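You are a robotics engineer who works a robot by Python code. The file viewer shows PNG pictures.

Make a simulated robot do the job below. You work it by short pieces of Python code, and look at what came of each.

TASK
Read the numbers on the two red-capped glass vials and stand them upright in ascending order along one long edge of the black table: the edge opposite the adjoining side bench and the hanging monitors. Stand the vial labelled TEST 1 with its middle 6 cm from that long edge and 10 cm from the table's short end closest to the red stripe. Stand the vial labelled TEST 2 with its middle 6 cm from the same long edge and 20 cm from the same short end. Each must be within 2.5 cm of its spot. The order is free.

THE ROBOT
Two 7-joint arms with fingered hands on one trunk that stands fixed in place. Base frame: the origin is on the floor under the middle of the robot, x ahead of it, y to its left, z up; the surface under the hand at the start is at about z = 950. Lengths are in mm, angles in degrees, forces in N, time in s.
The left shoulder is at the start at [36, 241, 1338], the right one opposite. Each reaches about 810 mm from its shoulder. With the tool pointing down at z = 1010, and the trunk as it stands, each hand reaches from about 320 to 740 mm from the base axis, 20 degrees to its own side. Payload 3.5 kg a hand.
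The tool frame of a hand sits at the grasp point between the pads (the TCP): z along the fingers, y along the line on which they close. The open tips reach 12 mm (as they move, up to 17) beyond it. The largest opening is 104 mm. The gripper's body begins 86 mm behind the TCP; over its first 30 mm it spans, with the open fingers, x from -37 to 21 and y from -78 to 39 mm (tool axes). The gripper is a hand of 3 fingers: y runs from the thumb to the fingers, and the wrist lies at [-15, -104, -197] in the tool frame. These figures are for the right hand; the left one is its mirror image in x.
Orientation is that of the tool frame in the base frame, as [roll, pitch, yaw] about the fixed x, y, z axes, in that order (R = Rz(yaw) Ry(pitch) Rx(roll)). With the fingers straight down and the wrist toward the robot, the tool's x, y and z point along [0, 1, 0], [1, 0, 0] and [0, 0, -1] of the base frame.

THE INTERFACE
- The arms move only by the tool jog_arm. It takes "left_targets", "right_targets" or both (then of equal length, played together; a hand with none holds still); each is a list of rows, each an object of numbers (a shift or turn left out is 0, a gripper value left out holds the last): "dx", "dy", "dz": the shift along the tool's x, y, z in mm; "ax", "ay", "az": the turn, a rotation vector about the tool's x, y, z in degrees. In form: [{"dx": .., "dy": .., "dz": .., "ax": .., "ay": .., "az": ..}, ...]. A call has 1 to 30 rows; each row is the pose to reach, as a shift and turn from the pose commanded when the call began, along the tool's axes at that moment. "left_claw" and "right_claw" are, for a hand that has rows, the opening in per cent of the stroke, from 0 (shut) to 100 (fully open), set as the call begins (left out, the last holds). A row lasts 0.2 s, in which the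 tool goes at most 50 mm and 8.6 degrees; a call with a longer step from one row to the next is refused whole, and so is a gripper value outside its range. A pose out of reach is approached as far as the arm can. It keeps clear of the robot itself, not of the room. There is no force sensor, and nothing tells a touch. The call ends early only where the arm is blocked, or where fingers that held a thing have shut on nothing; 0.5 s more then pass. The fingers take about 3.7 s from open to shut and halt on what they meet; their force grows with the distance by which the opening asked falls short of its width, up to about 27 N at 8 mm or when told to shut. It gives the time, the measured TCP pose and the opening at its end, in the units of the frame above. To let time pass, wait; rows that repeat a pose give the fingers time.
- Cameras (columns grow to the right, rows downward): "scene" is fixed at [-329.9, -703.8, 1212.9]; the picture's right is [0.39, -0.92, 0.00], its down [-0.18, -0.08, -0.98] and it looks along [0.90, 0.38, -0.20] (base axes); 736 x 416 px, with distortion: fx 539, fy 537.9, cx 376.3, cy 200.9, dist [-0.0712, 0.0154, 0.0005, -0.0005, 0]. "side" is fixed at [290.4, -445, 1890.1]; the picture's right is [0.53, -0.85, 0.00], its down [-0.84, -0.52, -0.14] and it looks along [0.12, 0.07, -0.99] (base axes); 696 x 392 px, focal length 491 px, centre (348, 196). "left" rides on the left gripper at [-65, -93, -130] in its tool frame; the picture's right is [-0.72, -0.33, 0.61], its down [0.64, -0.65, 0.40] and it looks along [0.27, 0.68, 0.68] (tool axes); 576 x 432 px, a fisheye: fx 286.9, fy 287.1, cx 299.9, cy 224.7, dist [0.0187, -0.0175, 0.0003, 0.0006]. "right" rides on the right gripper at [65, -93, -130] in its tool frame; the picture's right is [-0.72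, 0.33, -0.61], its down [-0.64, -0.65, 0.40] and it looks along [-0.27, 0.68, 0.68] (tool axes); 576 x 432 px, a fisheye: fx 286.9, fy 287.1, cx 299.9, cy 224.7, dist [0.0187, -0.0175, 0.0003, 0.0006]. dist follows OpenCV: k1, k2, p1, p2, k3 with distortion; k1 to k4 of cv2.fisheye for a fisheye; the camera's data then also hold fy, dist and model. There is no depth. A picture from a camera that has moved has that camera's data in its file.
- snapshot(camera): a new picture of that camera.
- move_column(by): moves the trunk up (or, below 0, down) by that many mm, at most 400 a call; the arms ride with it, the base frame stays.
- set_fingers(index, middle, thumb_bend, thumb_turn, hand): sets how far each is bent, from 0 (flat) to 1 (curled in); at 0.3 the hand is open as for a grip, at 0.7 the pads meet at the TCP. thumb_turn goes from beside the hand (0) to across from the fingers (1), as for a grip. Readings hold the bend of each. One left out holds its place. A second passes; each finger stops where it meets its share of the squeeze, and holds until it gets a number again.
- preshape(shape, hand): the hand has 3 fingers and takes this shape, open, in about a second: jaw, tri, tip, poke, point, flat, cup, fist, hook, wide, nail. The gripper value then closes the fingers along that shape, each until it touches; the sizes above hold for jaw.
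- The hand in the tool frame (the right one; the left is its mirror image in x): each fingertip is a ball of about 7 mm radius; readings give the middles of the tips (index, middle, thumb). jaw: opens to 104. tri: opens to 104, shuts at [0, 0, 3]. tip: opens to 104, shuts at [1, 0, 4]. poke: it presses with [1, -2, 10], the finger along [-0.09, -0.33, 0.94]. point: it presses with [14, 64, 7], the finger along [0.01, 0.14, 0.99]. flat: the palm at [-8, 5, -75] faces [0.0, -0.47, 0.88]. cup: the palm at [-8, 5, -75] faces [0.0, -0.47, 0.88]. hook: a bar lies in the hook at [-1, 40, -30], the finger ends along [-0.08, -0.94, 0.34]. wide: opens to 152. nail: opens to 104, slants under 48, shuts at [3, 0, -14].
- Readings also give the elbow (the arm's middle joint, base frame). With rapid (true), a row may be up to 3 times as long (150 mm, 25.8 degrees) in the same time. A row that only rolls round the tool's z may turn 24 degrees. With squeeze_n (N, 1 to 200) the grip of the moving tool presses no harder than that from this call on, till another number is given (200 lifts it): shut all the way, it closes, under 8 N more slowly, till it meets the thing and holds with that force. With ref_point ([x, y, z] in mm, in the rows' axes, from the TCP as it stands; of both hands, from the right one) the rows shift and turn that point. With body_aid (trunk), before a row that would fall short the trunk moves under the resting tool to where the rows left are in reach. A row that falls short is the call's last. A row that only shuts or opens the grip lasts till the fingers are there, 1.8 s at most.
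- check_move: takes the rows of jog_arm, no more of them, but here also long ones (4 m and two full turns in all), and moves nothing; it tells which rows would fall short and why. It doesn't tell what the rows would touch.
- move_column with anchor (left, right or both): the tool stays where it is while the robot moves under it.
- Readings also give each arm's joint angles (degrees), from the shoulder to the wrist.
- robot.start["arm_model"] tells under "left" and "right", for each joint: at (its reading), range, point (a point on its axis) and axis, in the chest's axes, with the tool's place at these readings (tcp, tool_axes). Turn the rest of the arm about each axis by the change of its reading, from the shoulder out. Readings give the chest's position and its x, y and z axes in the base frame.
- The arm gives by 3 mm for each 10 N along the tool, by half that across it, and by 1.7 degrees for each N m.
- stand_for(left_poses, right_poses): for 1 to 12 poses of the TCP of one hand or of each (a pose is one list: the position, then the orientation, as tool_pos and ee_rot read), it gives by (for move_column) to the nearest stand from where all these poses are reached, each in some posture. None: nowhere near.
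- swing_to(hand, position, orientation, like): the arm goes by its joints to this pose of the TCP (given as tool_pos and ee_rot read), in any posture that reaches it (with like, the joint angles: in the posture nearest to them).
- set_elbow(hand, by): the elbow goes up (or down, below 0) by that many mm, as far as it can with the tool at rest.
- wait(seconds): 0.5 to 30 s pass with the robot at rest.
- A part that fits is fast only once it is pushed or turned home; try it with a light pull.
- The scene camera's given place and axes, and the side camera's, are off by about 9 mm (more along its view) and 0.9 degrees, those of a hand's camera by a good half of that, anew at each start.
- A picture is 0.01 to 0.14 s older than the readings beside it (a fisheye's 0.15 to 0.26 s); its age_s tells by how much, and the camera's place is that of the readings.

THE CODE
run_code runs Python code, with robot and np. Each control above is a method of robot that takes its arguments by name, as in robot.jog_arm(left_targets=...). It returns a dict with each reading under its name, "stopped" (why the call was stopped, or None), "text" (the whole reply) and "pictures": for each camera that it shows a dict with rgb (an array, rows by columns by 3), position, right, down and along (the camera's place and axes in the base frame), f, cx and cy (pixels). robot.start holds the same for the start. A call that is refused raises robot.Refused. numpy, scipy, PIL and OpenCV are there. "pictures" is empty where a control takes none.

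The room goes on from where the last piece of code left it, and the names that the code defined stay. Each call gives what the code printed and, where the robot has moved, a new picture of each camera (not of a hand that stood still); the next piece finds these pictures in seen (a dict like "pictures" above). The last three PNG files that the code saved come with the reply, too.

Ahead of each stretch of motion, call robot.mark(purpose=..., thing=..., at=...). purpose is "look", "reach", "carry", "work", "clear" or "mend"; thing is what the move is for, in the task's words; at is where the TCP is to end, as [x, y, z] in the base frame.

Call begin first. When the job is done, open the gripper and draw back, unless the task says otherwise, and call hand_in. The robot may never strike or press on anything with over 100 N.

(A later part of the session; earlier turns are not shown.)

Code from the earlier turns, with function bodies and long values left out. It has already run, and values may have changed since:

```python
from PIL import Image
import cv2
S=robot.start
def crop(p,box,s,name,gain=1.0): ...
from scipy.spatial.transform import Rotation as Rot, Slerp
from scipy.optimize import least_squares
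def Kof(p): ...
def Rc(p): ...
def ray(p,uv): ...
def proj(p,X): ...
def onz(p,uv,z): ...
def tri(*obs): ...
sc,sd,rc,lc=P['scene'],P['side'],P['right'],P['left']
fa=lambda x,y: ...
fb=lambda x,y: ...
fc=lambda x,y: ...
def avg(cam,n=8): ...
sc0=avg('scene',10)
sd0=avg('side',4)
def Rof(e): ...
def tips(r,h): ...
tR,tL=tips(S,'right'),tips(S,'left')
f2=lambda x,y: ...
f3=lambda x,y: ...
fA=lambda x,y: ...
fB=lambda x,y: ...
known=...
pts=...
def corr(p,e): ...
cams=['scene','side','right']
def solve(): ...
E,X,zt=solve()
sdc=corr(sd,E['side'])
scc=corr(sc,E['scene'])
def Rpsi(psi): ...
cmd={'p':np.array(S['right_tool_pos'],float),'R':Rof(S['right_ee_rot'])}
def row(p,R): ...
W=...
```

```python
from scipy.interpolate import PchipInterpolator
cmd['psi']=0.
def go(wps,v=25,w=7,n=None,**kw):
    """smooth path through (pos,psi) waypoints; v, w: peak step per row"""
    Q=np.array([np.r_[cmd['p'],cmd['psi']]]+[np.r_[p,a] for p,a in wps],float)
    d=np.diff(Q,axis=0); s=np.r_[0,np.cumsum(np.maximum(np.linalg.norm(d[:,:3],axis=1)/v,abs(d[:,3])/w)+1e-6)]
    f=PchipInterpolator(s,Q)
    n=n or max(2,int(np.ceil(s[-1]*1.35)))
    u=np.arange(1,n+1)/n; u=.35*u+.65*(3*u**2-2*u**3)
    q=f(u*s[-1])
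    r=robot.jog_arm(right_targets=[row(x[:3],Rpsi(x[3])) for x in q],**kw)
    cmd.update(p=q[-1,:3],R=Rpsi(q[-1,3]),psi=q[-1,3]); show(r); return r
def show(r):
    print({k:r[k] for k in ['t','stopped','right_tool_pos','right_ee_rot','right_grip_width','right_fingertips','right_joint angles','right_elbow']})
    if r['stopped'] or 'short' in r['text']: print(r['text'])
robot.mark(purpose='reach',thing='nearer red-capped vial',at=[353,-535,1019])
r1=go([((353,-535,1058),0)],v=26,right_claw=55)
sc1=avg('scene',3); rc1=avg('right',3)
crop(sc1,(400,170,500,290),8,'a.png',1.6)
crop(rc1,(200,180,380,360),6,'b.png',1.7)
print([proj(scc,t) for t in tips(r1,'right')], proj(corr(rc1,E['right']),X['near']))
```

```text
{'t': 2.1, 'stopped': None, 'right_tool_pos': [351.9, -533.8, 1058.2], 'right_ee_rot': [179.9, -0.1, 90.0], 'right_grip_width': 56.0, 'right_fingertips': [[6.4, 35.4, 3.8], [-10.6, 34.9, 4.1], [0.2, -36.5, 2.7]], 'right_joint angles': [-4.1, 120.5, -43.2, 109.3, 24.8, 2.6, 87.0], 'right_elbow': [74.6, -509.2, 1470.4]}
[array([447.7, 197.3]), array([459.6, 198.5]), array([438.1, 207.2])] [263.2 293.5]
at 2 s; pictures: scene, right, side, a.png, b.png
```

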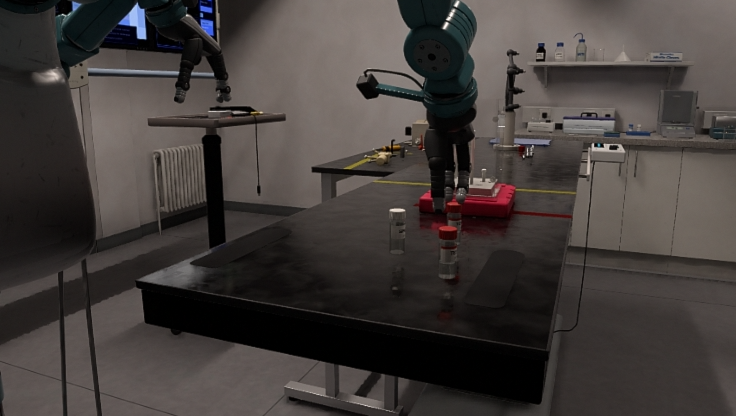

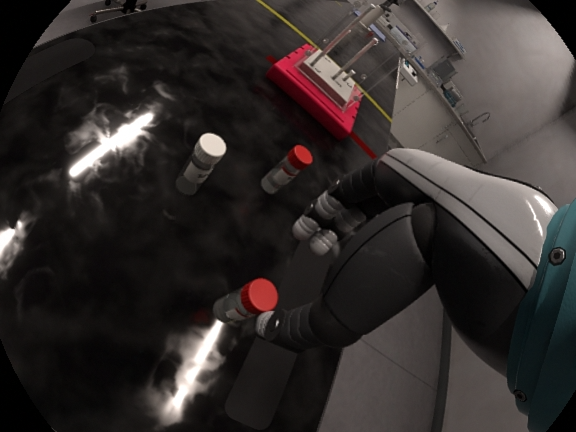

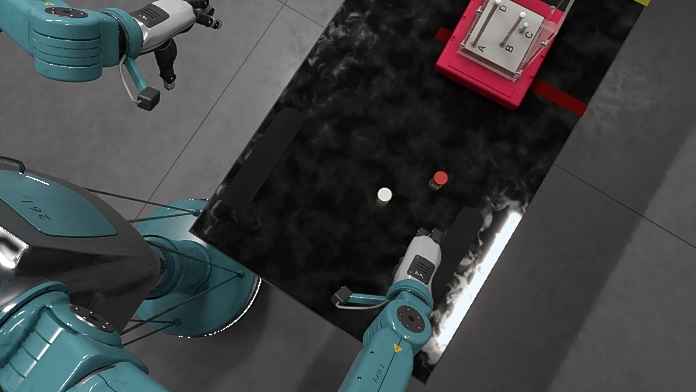

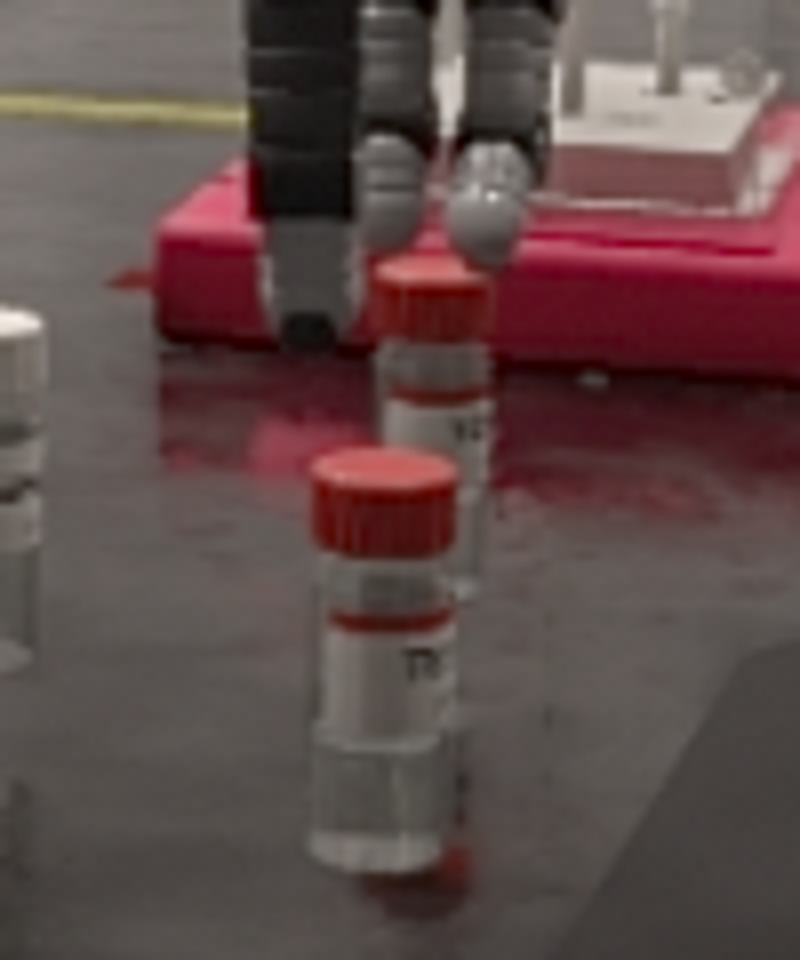

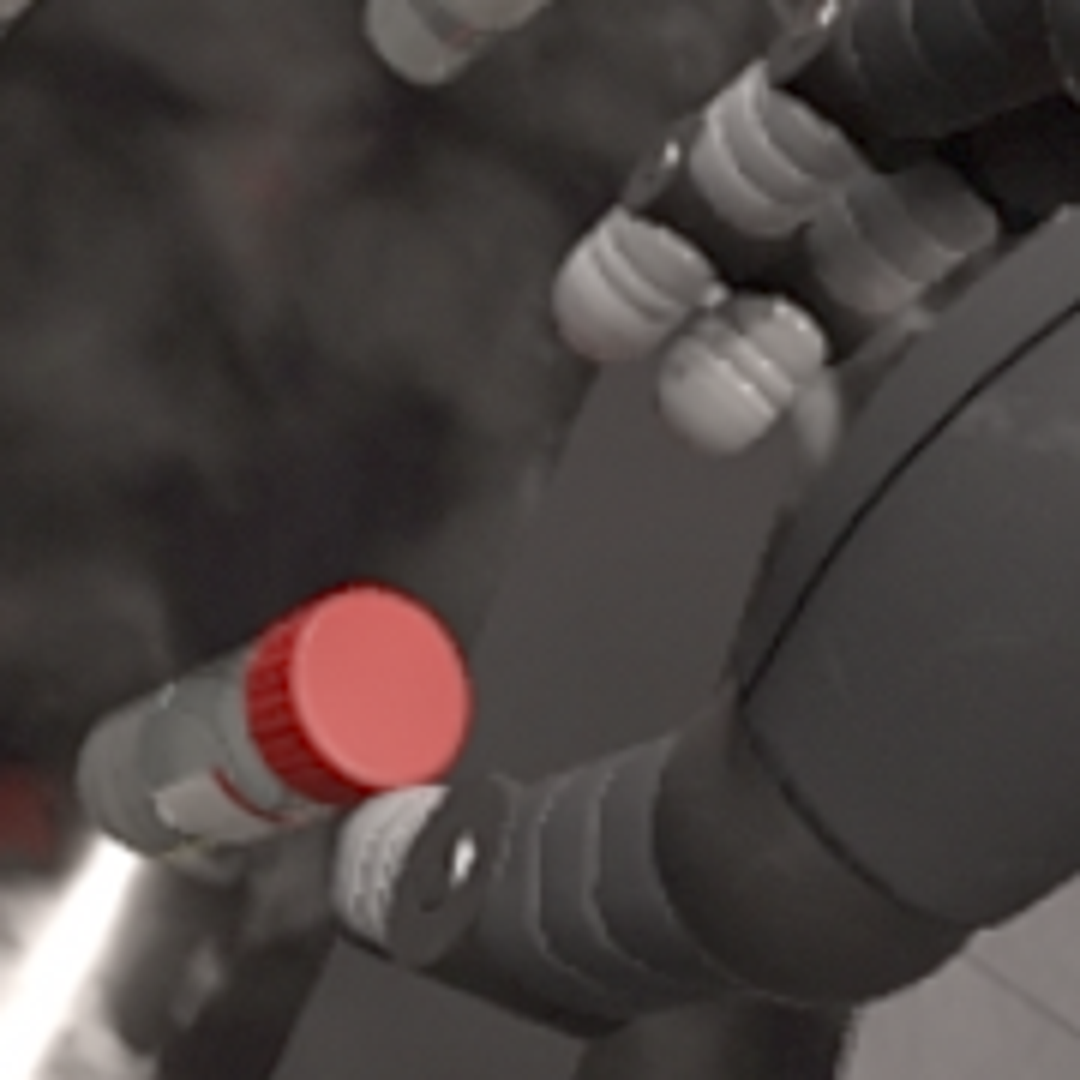

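```python
g1=lambda x,y:(400+x/8-.5,170+y/8-.5); g2=lambda x,y:(200+x/6-.5,180+y/6-.5)
t1=tips(r1,'right')
known+=[('scene',sc,t1[0],g1(386,218)),('scene',sc,t1[1],g1(484,229)),('scene',sc,t1[2],g1(309,304)),
        ('right',rc1,t1[0],g2(610,300)),('right',rc1,t1[1],g2(717,392))]
def topc(p,uv,white=False,rad=18):
    x,y=np.round(uv).astype(int); im=p['rgb'][y-rad:y+rad+1,x-rad:x+rad+1].astype(float)
    c=im[rad-1:rad+2,rad-1:rad+2].mean((0,1)); m=(np.linalg.norm(im-c,axis=2)<(70 if white else 35)).astype(np.uint8)
    _,l=cv2.connectedComponents(m); yy,xx=np.nonzero(l==l[rad,rad]); return np.array([xx.mean()+x-rad,yy.mean()+y-rad])
for n in ('near','far','white'):
    u=proj(corr(rc1,E['right']),X[n]); c=topc(rc1,u,n=='white'); print(n,u,c); pts[n].append(('right',rc1,c))
E,X,zt=solve()
sdc=corr(sd,E['side']); scc=corr(sc,E['scene'])
# cap lower rim height
o,d=ray(scc,g1(383,558)); s=(np.linalg.norm((X['near']-o)[:2])-12)/np.linalg.norm(d[:2]); print(o+s*d)
print([onz(corr(rc1,E['right']),q,zt) for q in [(342,350),(320,430)]])
```

```text
near [263.2 293.5] [262.5 294.3]
far [302.6 155. ] [302.9 154.2]
white [213.1 144.8] [212.4 144.2]
{'scene': array([ 3.1, 11.9,  0.4, -0.3,  1. ,  0.1]), 'side': array([ 5.6, -0.7, -6.3, -0.1, -0.3, -0.5]), 'right': array([-0. ,  1.7, -1.8, -0.1,  0.3,  0.3])} table 950.9606087274879 1.0762703190823908 cost 13.108854533217738
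near [ 350.8 -537.3 1019.5] [1.7 0.9 1. ]
far [ 510.9 -506.8 1019.5] [1.9 1.1 1. ]
white [ 431.3 -436.9 1019.1] [1.7 0.9 1.1]
cR [ 180.6 -684.8  951.2] [2.4 1.1 1.2]
cL [ 179.3 -154.4  950.6] [1.6 1.6 1.2]
redR [ 783.8 -684.3  950.9] [3.3 2.2 1.2]
redL [ 770.6 -352.1  951.1] [2.8 1.7 1.3]
yelR [1058.8 -682.1  950.7] [4.8 2.8 1.3]
yelL [1029.  -152.2  950.9] [7.5 3.5 1.3]
nearb [ 350.9 -537.4  952.1] [1.7 1.  1.1]
whiteb [ 431.4 -436.9  952.1] [1.8 1.  1.2]
[ 339.3 -540.6 1007.4]
[array([ 388.7, -683.5,  951. ]), array([ 291.4, -687.7,  951. ])]
at 2 s; pictures: none, as the robot has not moved
```

```python
robot.mark(purpose='reach',thing='nearer red-capped vial',at=[351.5,-535.5,1016])
go([((351.5,-535.5,1016),0)],v=15)
r2=robot.jog_arm(right_targets=[{'dz':0}],right_claw=0,squeeze_n=10); show(r2)
sc2=avg('scene',3); rc2=avg('right',3)
crop(sc2,(400,190,500,290),8,'a.png',1.6)
crop(rc2,(200,180,380,360),5,'b.png',1.7)
```

```text
{'t': 3.4, 'stopped': None, 'right_tool_pos': [350.9, -534.9, 1014.5], 'right_ee_rot': [179.9, -0.1, 90.0], 'right_grip_width': 56.2, 'right_fingertips': [[6.4, 35.4, 3.8], [-10.6, 34.9, 4.1], [0.2, -36.5, 2.7]], 'right_joint angles': [-6.2, 112.1, -41.6, 106.0, 22.5, -0.8, 83.8], 'right_elbow': [71.8, -528.0, 1426.9]}
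{'t': 5.9, 'stopped': None, 'right_tool_pos': [350.9, -535.0, 1014.6], 'right_ee_rot': [179.9, -0.1, 90.0], 'right_grip_width': 16.8, 'right_fingertips': [[5.4, 13.1, 4.0], [-10.7, 15.9, 3.6], [-0.3, -18.0, 3.3]], 'right_joint angles': [-6.2, 112.1, -41.7, 106.0, 22.5, -0.8, 83.8], 'right_elbow': [71.8, -528.0, 1426.9]}
at 6 s; pictures: scene, right, side, a.png, b.png
```

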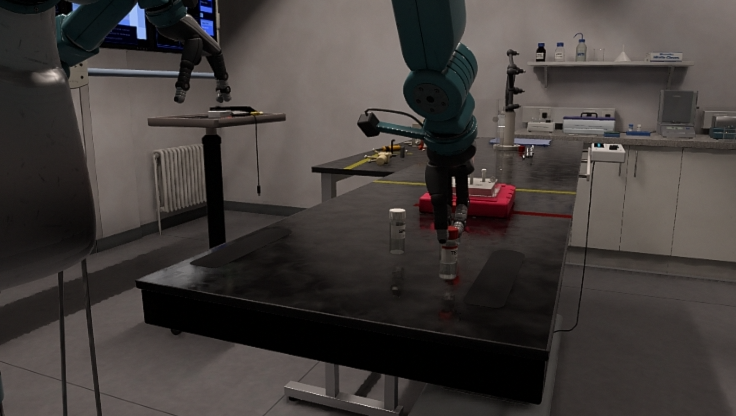

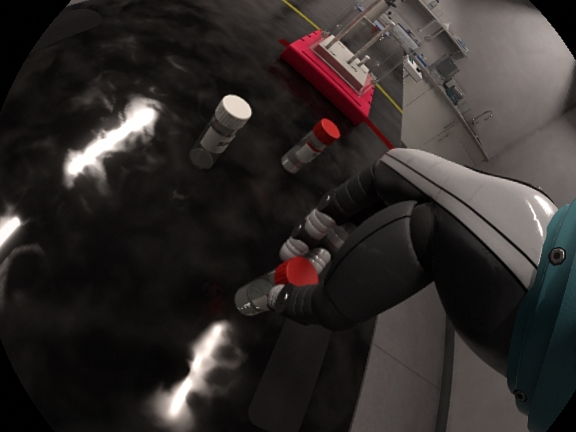

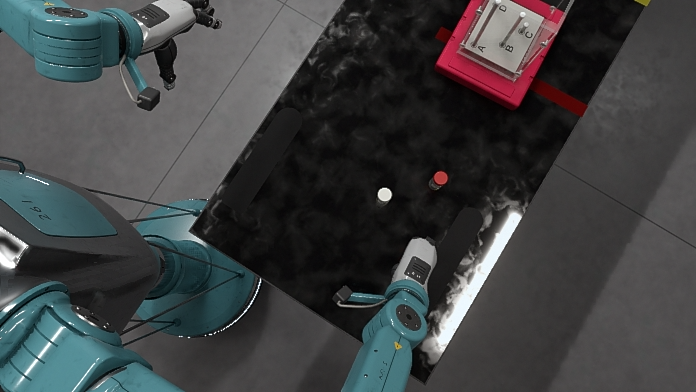

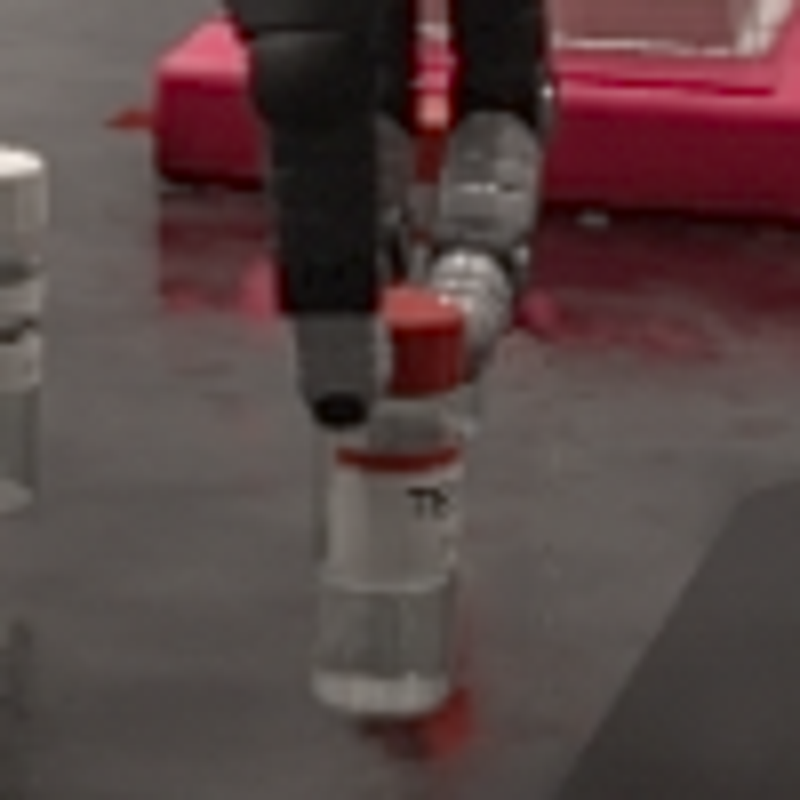

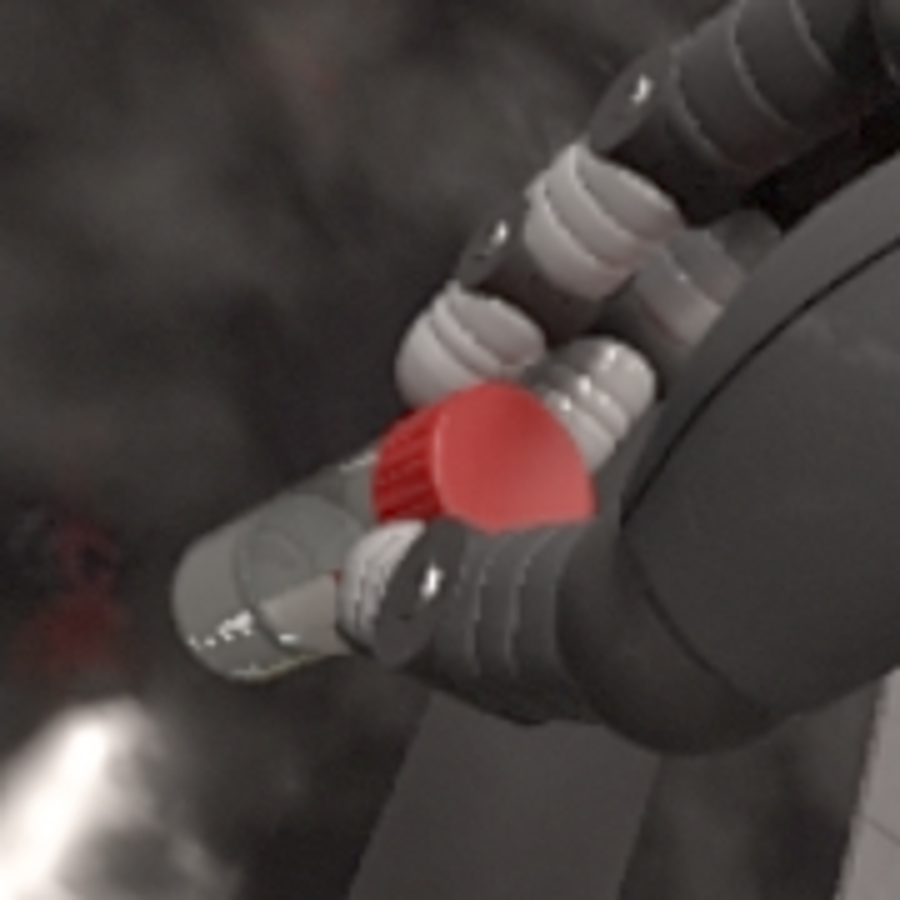

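```python
robot.mark(purpose='carry',thing='nearer red-capped vial',at=[338,-605,1046])
r3=go([((351.5,-538,1040),-2),((338,-605,1046),-60)],v=16,w=7)
sc3=avg('scene',8); rc3=avg('right',3)
u=proj(scc,np.array(r3['right_tool_pos'])-[0,0,28]).astype(int)
crop(sc3,(u[0]-40,u[1]-45,u[0]+40,u[1]+45),11,'a.png',1.6)
crop(rc3,(200,180,380,360),5,'b.png',1.7)
```

```text
{'t': 9.2, 'stopped': None, 'right_tool_pos': [336.7, -603.9, 1045.6], 'right_ee_rot': [180.0, -0.1, 29.8], 'right_grip_width': 17.6, 'right_fingertips': [[6.1, 12.1, 3.9], [-11.2, 15.0, 2.7], [-0.3, -18.0, 3.3]], 'right_joint angles': [-4.0, 113.0, -35.1, 110.5, 47.9, -44.0, 109.8], 'right_elbow': [72.5, -524.0, 1438.0]}
at 9 s; pictures: scene, right, side, a.png, b.png
```

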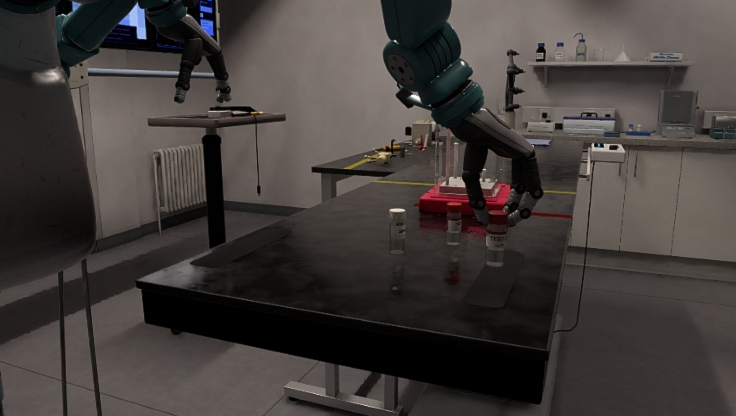

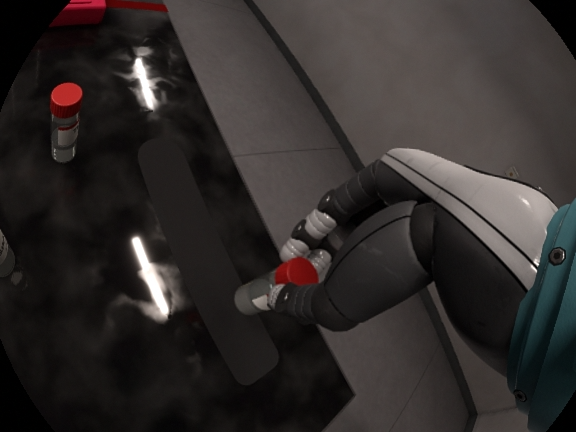

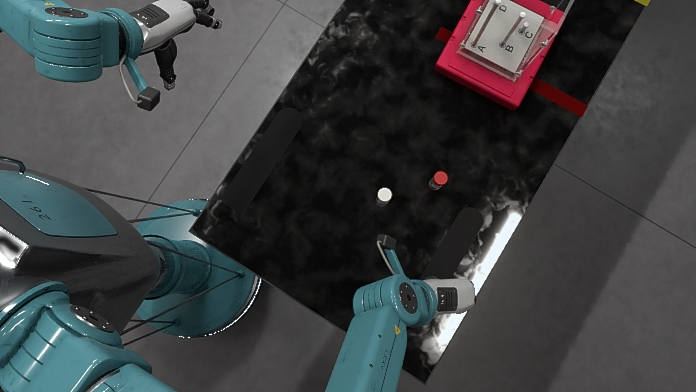

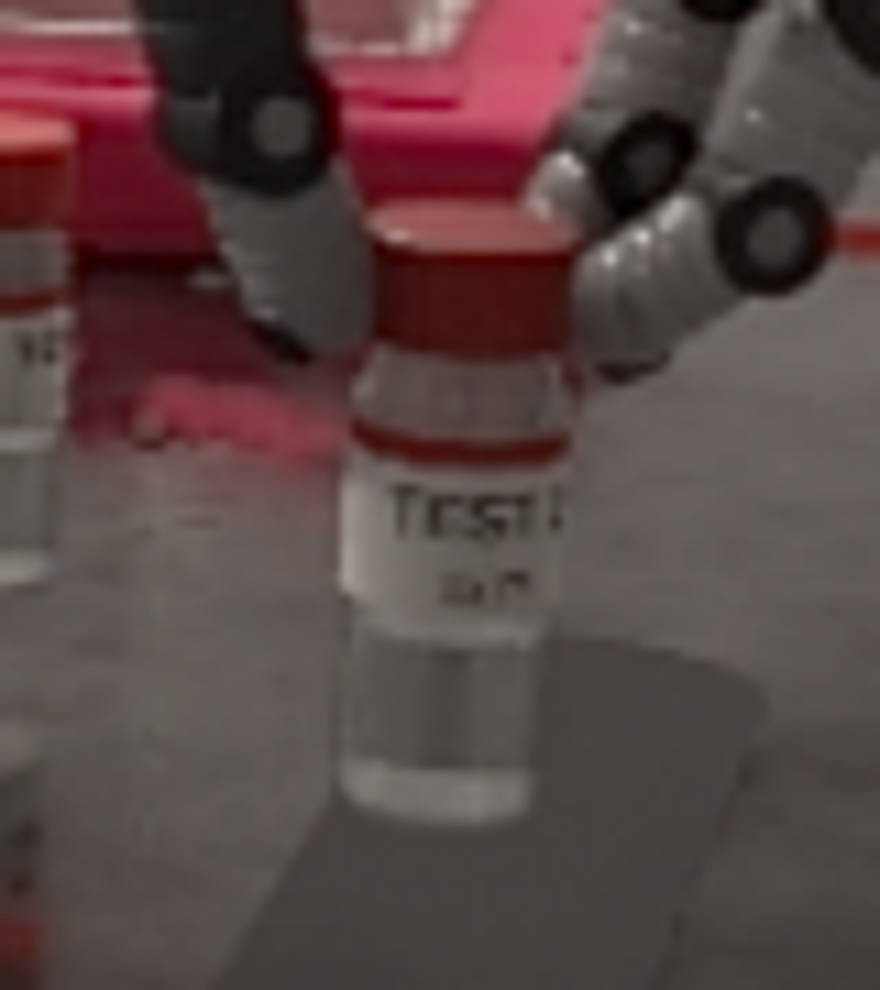

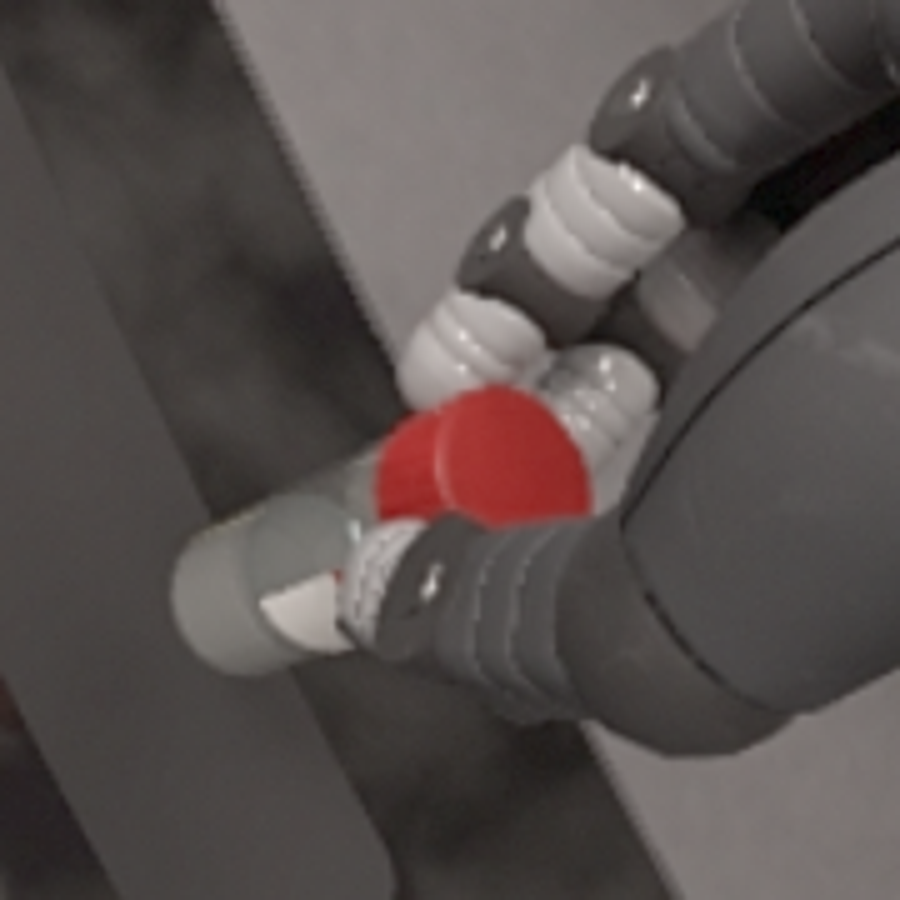

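```python
c=robot.check_move(right_targets=[row(p,Rpsi(a)) for p,a in [((338,-624,1044),-102),((383,-625,1040),-102),((383,-625,1015),-102),((283,-625,1015),-102),((283,-625,1065),-102)]])
print(c['text'])
if c['text'].startswith('every row'):
    robot.mark(purpose='carry',thing='nearer red-capped vial',at=[338,-624,1044])
    r4=go([((338,-624,1044),-102)],v=16,w=7)
    sc4=avg('scene',12); rc4=avg('right',3)
    u=proj(scc,np.array(r4['right_tool_pos'])-[0,0,28]).astype(int)
    crop(sc4,(u[0]-40,u[1]-45,u[0]+40,u[1]+45),11,'a.png',1.6)
    crop(rc4,(200,180,380,360),5,'b.png',1.7)
    crop(sc4,(u[0]-14,u[1]-12,u[0]+14,u[1]+12),16,'c.png',1.6); print(u)
```

```text
every row is in reach
right fingertips at the last pose, as now bent (base frame): [[286.0, -637.0, 1061.0], [269.0, -637.0, 1062.0], [286.0, -607.0, 1062.0]]
{'t': 11.4, 'stopped': None, 'right_tool_pos': [338.3, -623.7, 1043.6], 'right_ee_rot': [179.9, -0.1, -12.0], 'right_grip_width': 17.6, 'right_fingertips': [[6.1, 12.1, 3.9], [-11.2, 15.0, 2.7], [-0.3, -18.0, 3.3]], 'right_joint angles': [-33.1, 104.5, 5.3, 97.5, 64.1, -76.6, 126.2], 'right_elbow': [105.7, -530.4, 1385.3]}
[511 239]
at 11 s; pictures: scene, right, side, a.png, b.png, c.png
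```

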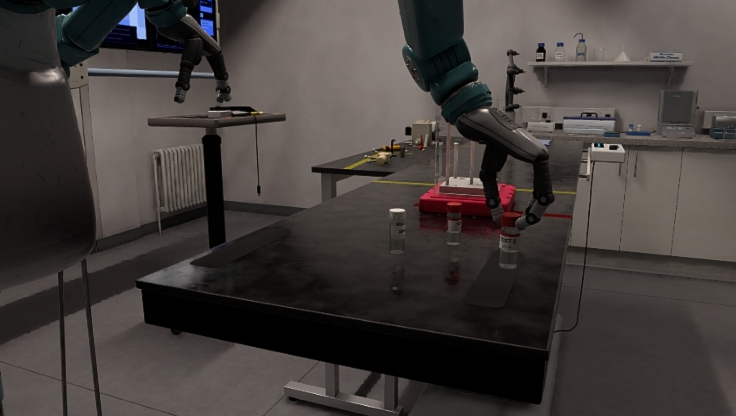

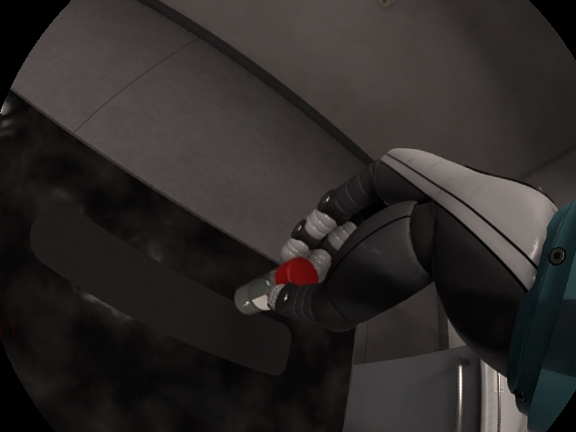

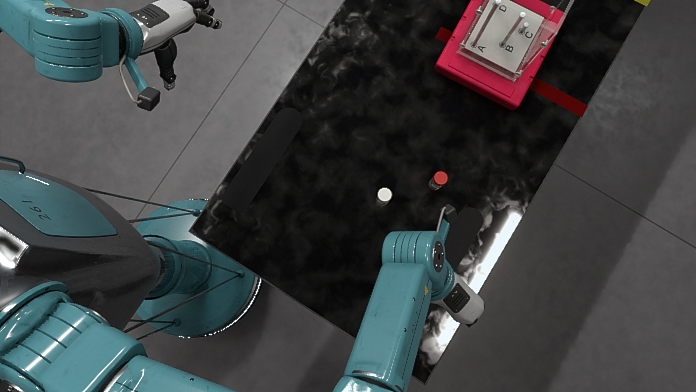

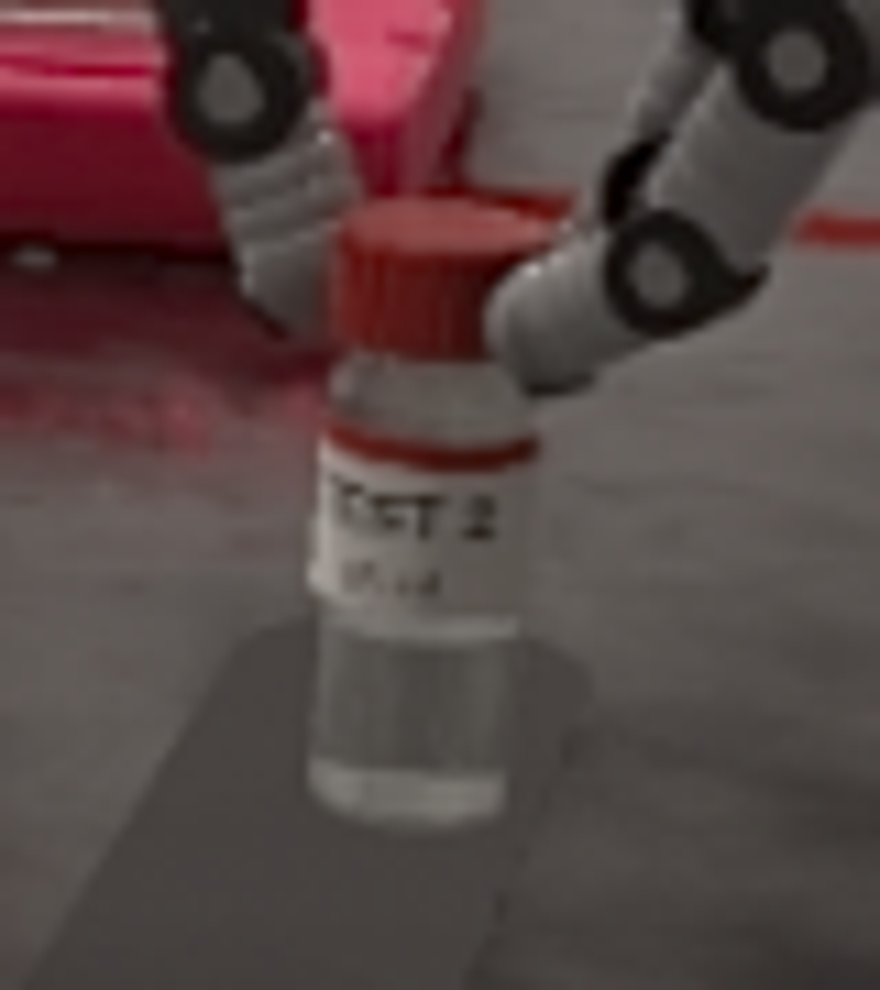

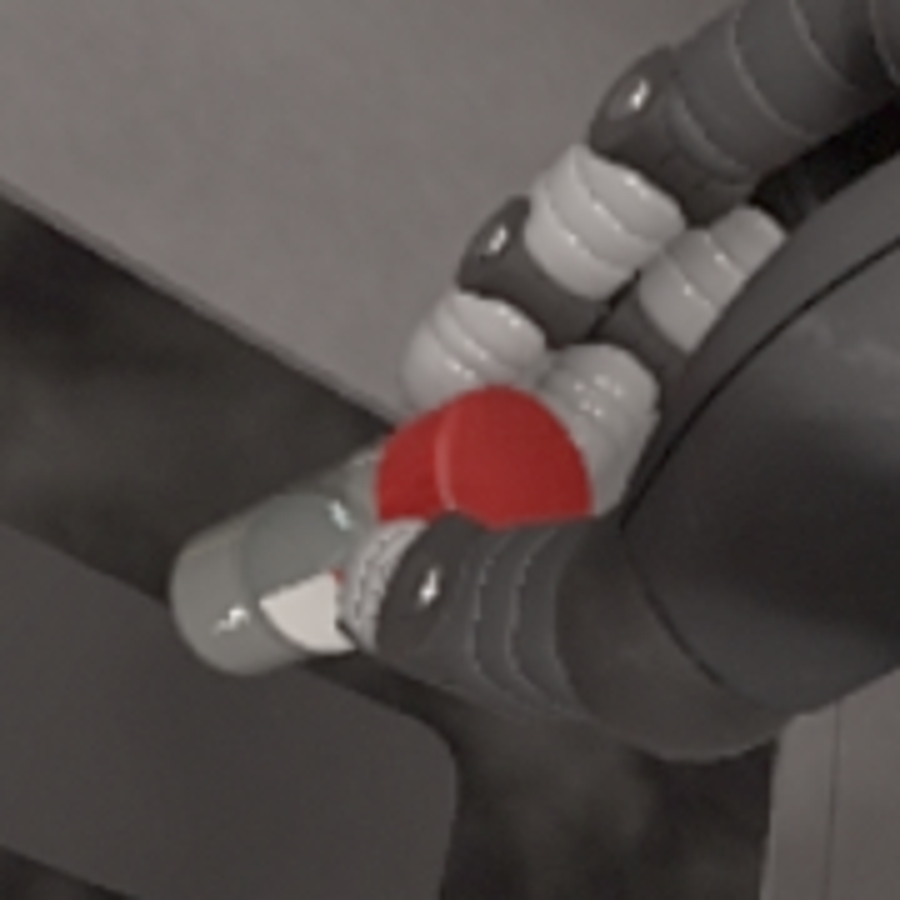

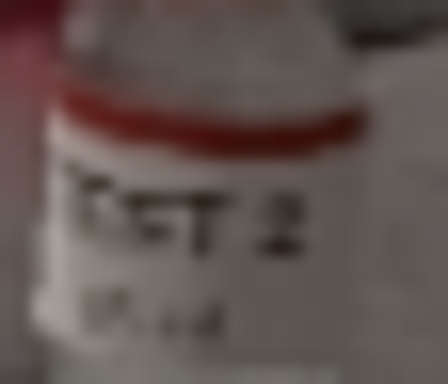

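```python
print('corner by hand camera',onz(corr(rc3,E['right']),(355,395),zt))
robot.mark(purpose='carry',thing='vial labelled TEST 2',at=[383,-626,1015])
r5=go([((378,-626,1034),-102),((383,-626,1022),-102),((383,-626,1015),-102)],v=12)
sc5=avg('scene',8); rc5=avg('right',3)
u=proj(scc,np.array(r5['right_tool_pos'])-[0,0,28]).astype(int)
crop(sc5,(u[0]-40,u[1]-45,u[0]+40,u[1]+45),11,'a.png',1.6)
crop(rc5,(200,180,380,360),5,'b.png',1.7)
```

```text
corner by hand camera [ 181.  -680.3  951. ]
{'t': 13.1, 'stopped': None, 'right_tool_pos': [381.4, -625.9, 1015.4], 'right_ee_rot': [179.8, 0.0, -11.8], 'right_grip_width': 17.2, 'right_fingertips': [[6.1, 12.1, 3.9], [-11.2, 15.0, 2.7], [-0.3, -18.0, 3.3]], 'right_joint angles': [-56.3, 116.3, 16.9, 84.8, 73.2, -66.0, 127.7], 'right_elbow': [172.0, -505.4, 1388.0]}
at 13 s; pictures: scene, right, side, a.png, b.png
```

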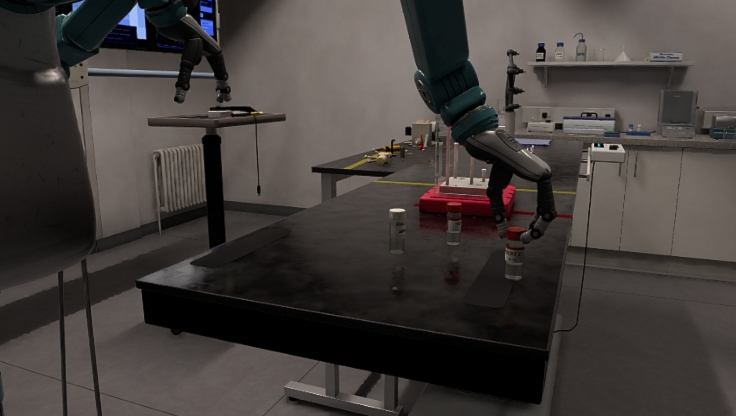

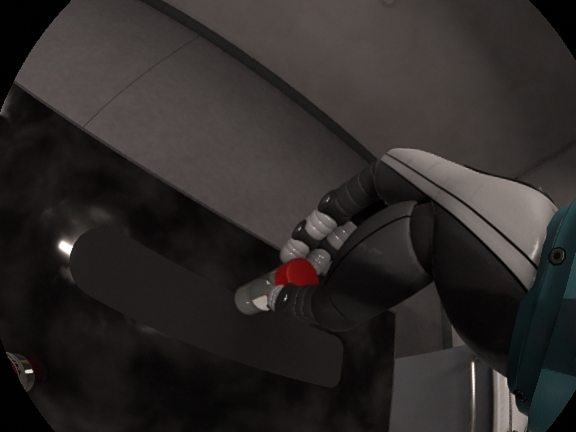

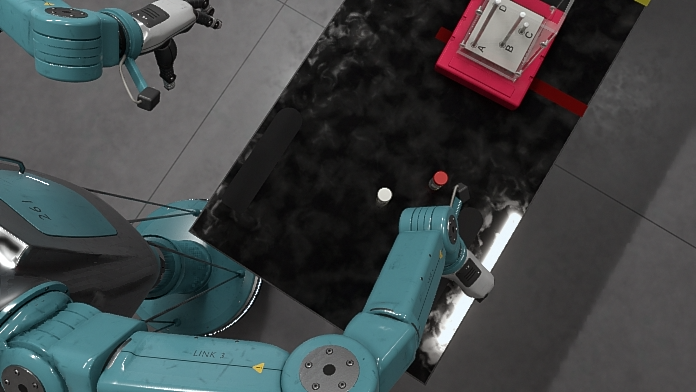

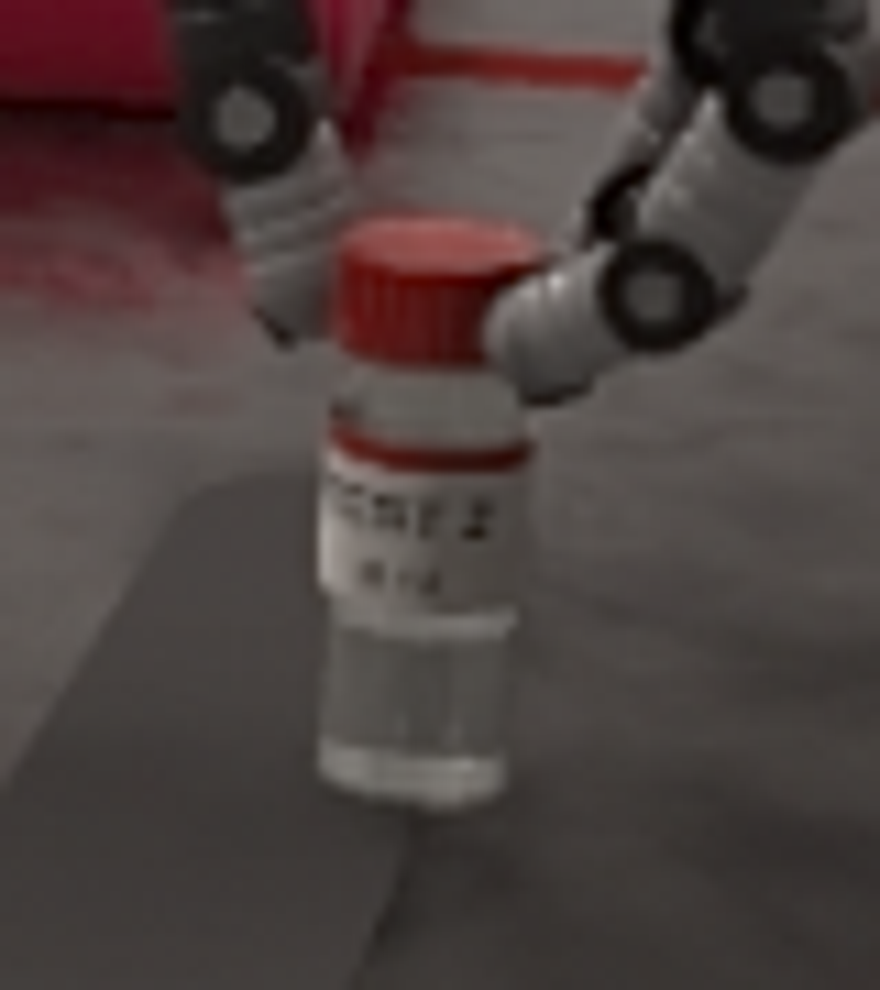

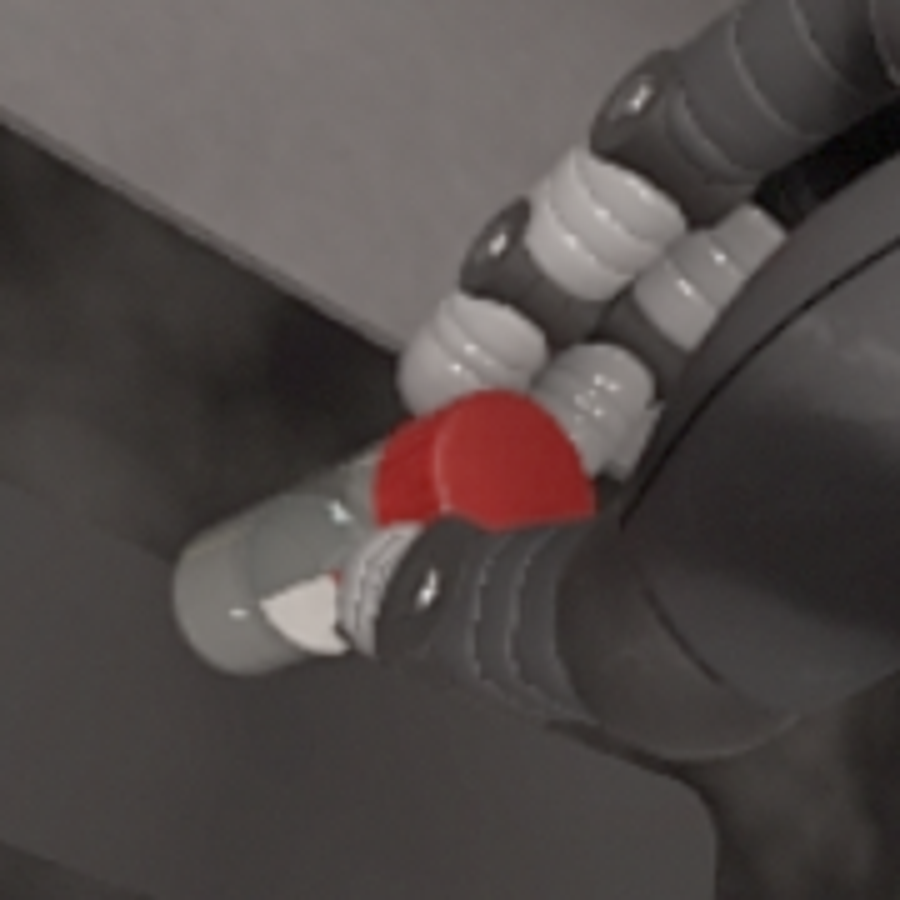

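```python
rc5=avg('right',10)
crop(rc5,(0,340,60,400),12,'a.png',1.7)
Image.open('a.png').rotate(-65,Image.BICUBIC).save('a.png')
print(robot.check_move(right_targets=[row(p,Rpsi(a)) for p,a in [((383,-626,1060),-102),((450,-565,1075),-50),((512,-505,1058),0),((512,-505,1016),0),((512,-505,1060),0),((400,-550,1060),-50),((283,-626,1044),-100),((283,-626,1015),-100),((283,-626,1120),-100)]])['text'])
```

```text
every row is in reach
right fingertips at the last pose, as now bent (base frame): [[286.0, -638.0, 1116.0], [269.0, -638.0, 1117.0], [286.0, -608.0, 1117.0]]
at 13 s; pictures: scene, side, a.png
```

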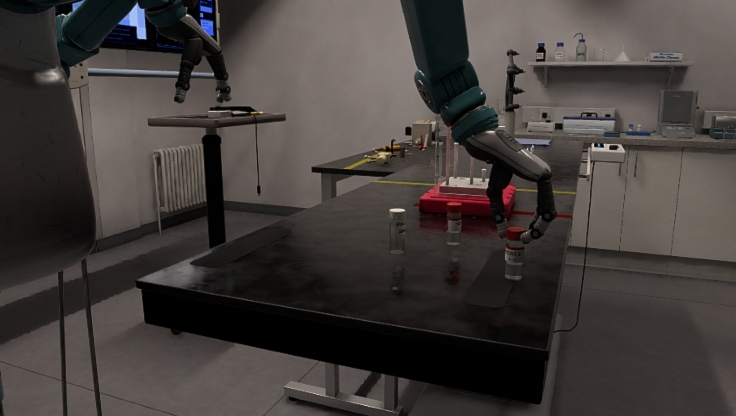

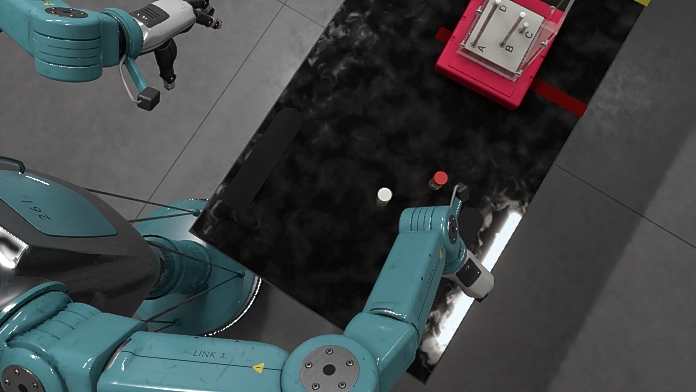

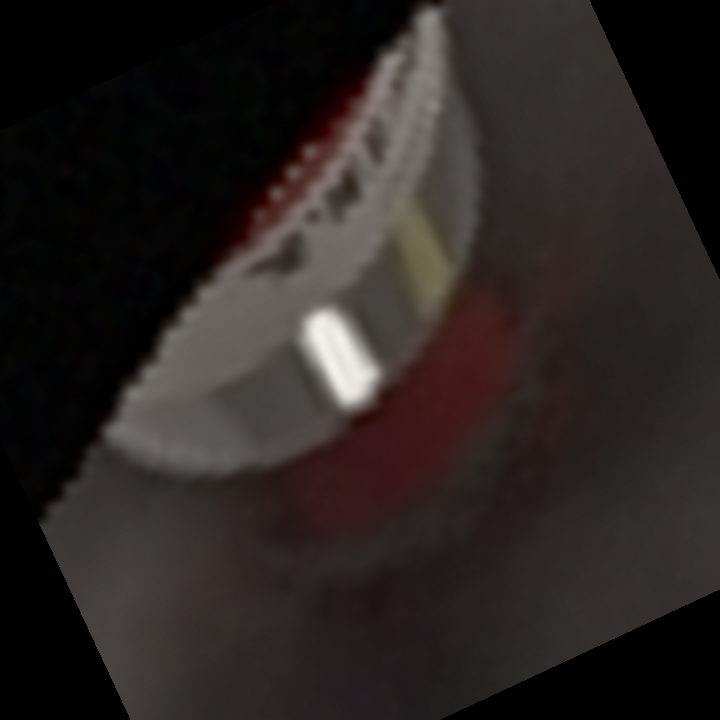

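```python
robot.mark(purpose='clear',thing='vial labelled TEST 2',at=[383,-626,1015])
r=robot.jog_arm(right_targets=[{'dz':0}],right_claw=52); show(r)
if r['right_grip_width']>42:
    robot.mark(purpose='reach',thing='second red-capped vial',at=[512,-505,1016])
    r6=go([((383,-626,1050),-102),((400,-612,1068),-88),((490,-522,1068),-14),((512,-505,1054),0)],v=22,w=8)
    sc6=avg('scene',8); rc6=avg('right',3)
    crop(sc6,(420,165,540,290),8,'a.png',1.6)
    crop(rc6,(200,180,380,360),5,'b.png',1.7)
    p=corr(rc6,E['right']); u=proj(p,X['far']); c=topc(rc6,u); print(u,c,onz(p,c,1019.5))
```

```text
{'t': 14.7, 'stopped': None, 'right_tool_pos': [381.3, -625.9, 1015.8], 'right_ee_rot': [179.8, 0.0, -11.8], 'right_grip_width': 52.8, 'right_fingertips': [[6.1, 33.7, 3.4], [-11.1, 34.2, 4.6], [0.2, -34.8, 2.1]], 'right_joint angles': [-56.2, 116.3, 16.9, 84.8, 73.1, -66.0, 127.6], 'right_elbow': [169.4, -505.9, 1386.5]}
{'t': 19.1, 'stopped': None, 'right_tool_pos': [511.6, -504.8, 1054.3], 'right_ee_rot': [180.0, 0.1, 89.9], 'right_grip_width': 52.9, 'right_fingertips': [[6.1, 33.7, 3.4], [-11.1, 34.2, 4.6], [0.2, -34.8, 2.1]], 'right_joint angles': [-53.9, 114.6, 23.5, 83.3, 103.2, -20.9, 9.9], 'right_elbow': [164.7, -512.8, 1390.5]}
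[265.5 290.9] [264.  287.3] [ 512.5 -504.7 1019.5]
at 19 s; pictures: scene, right, side, a.png, b.png
```

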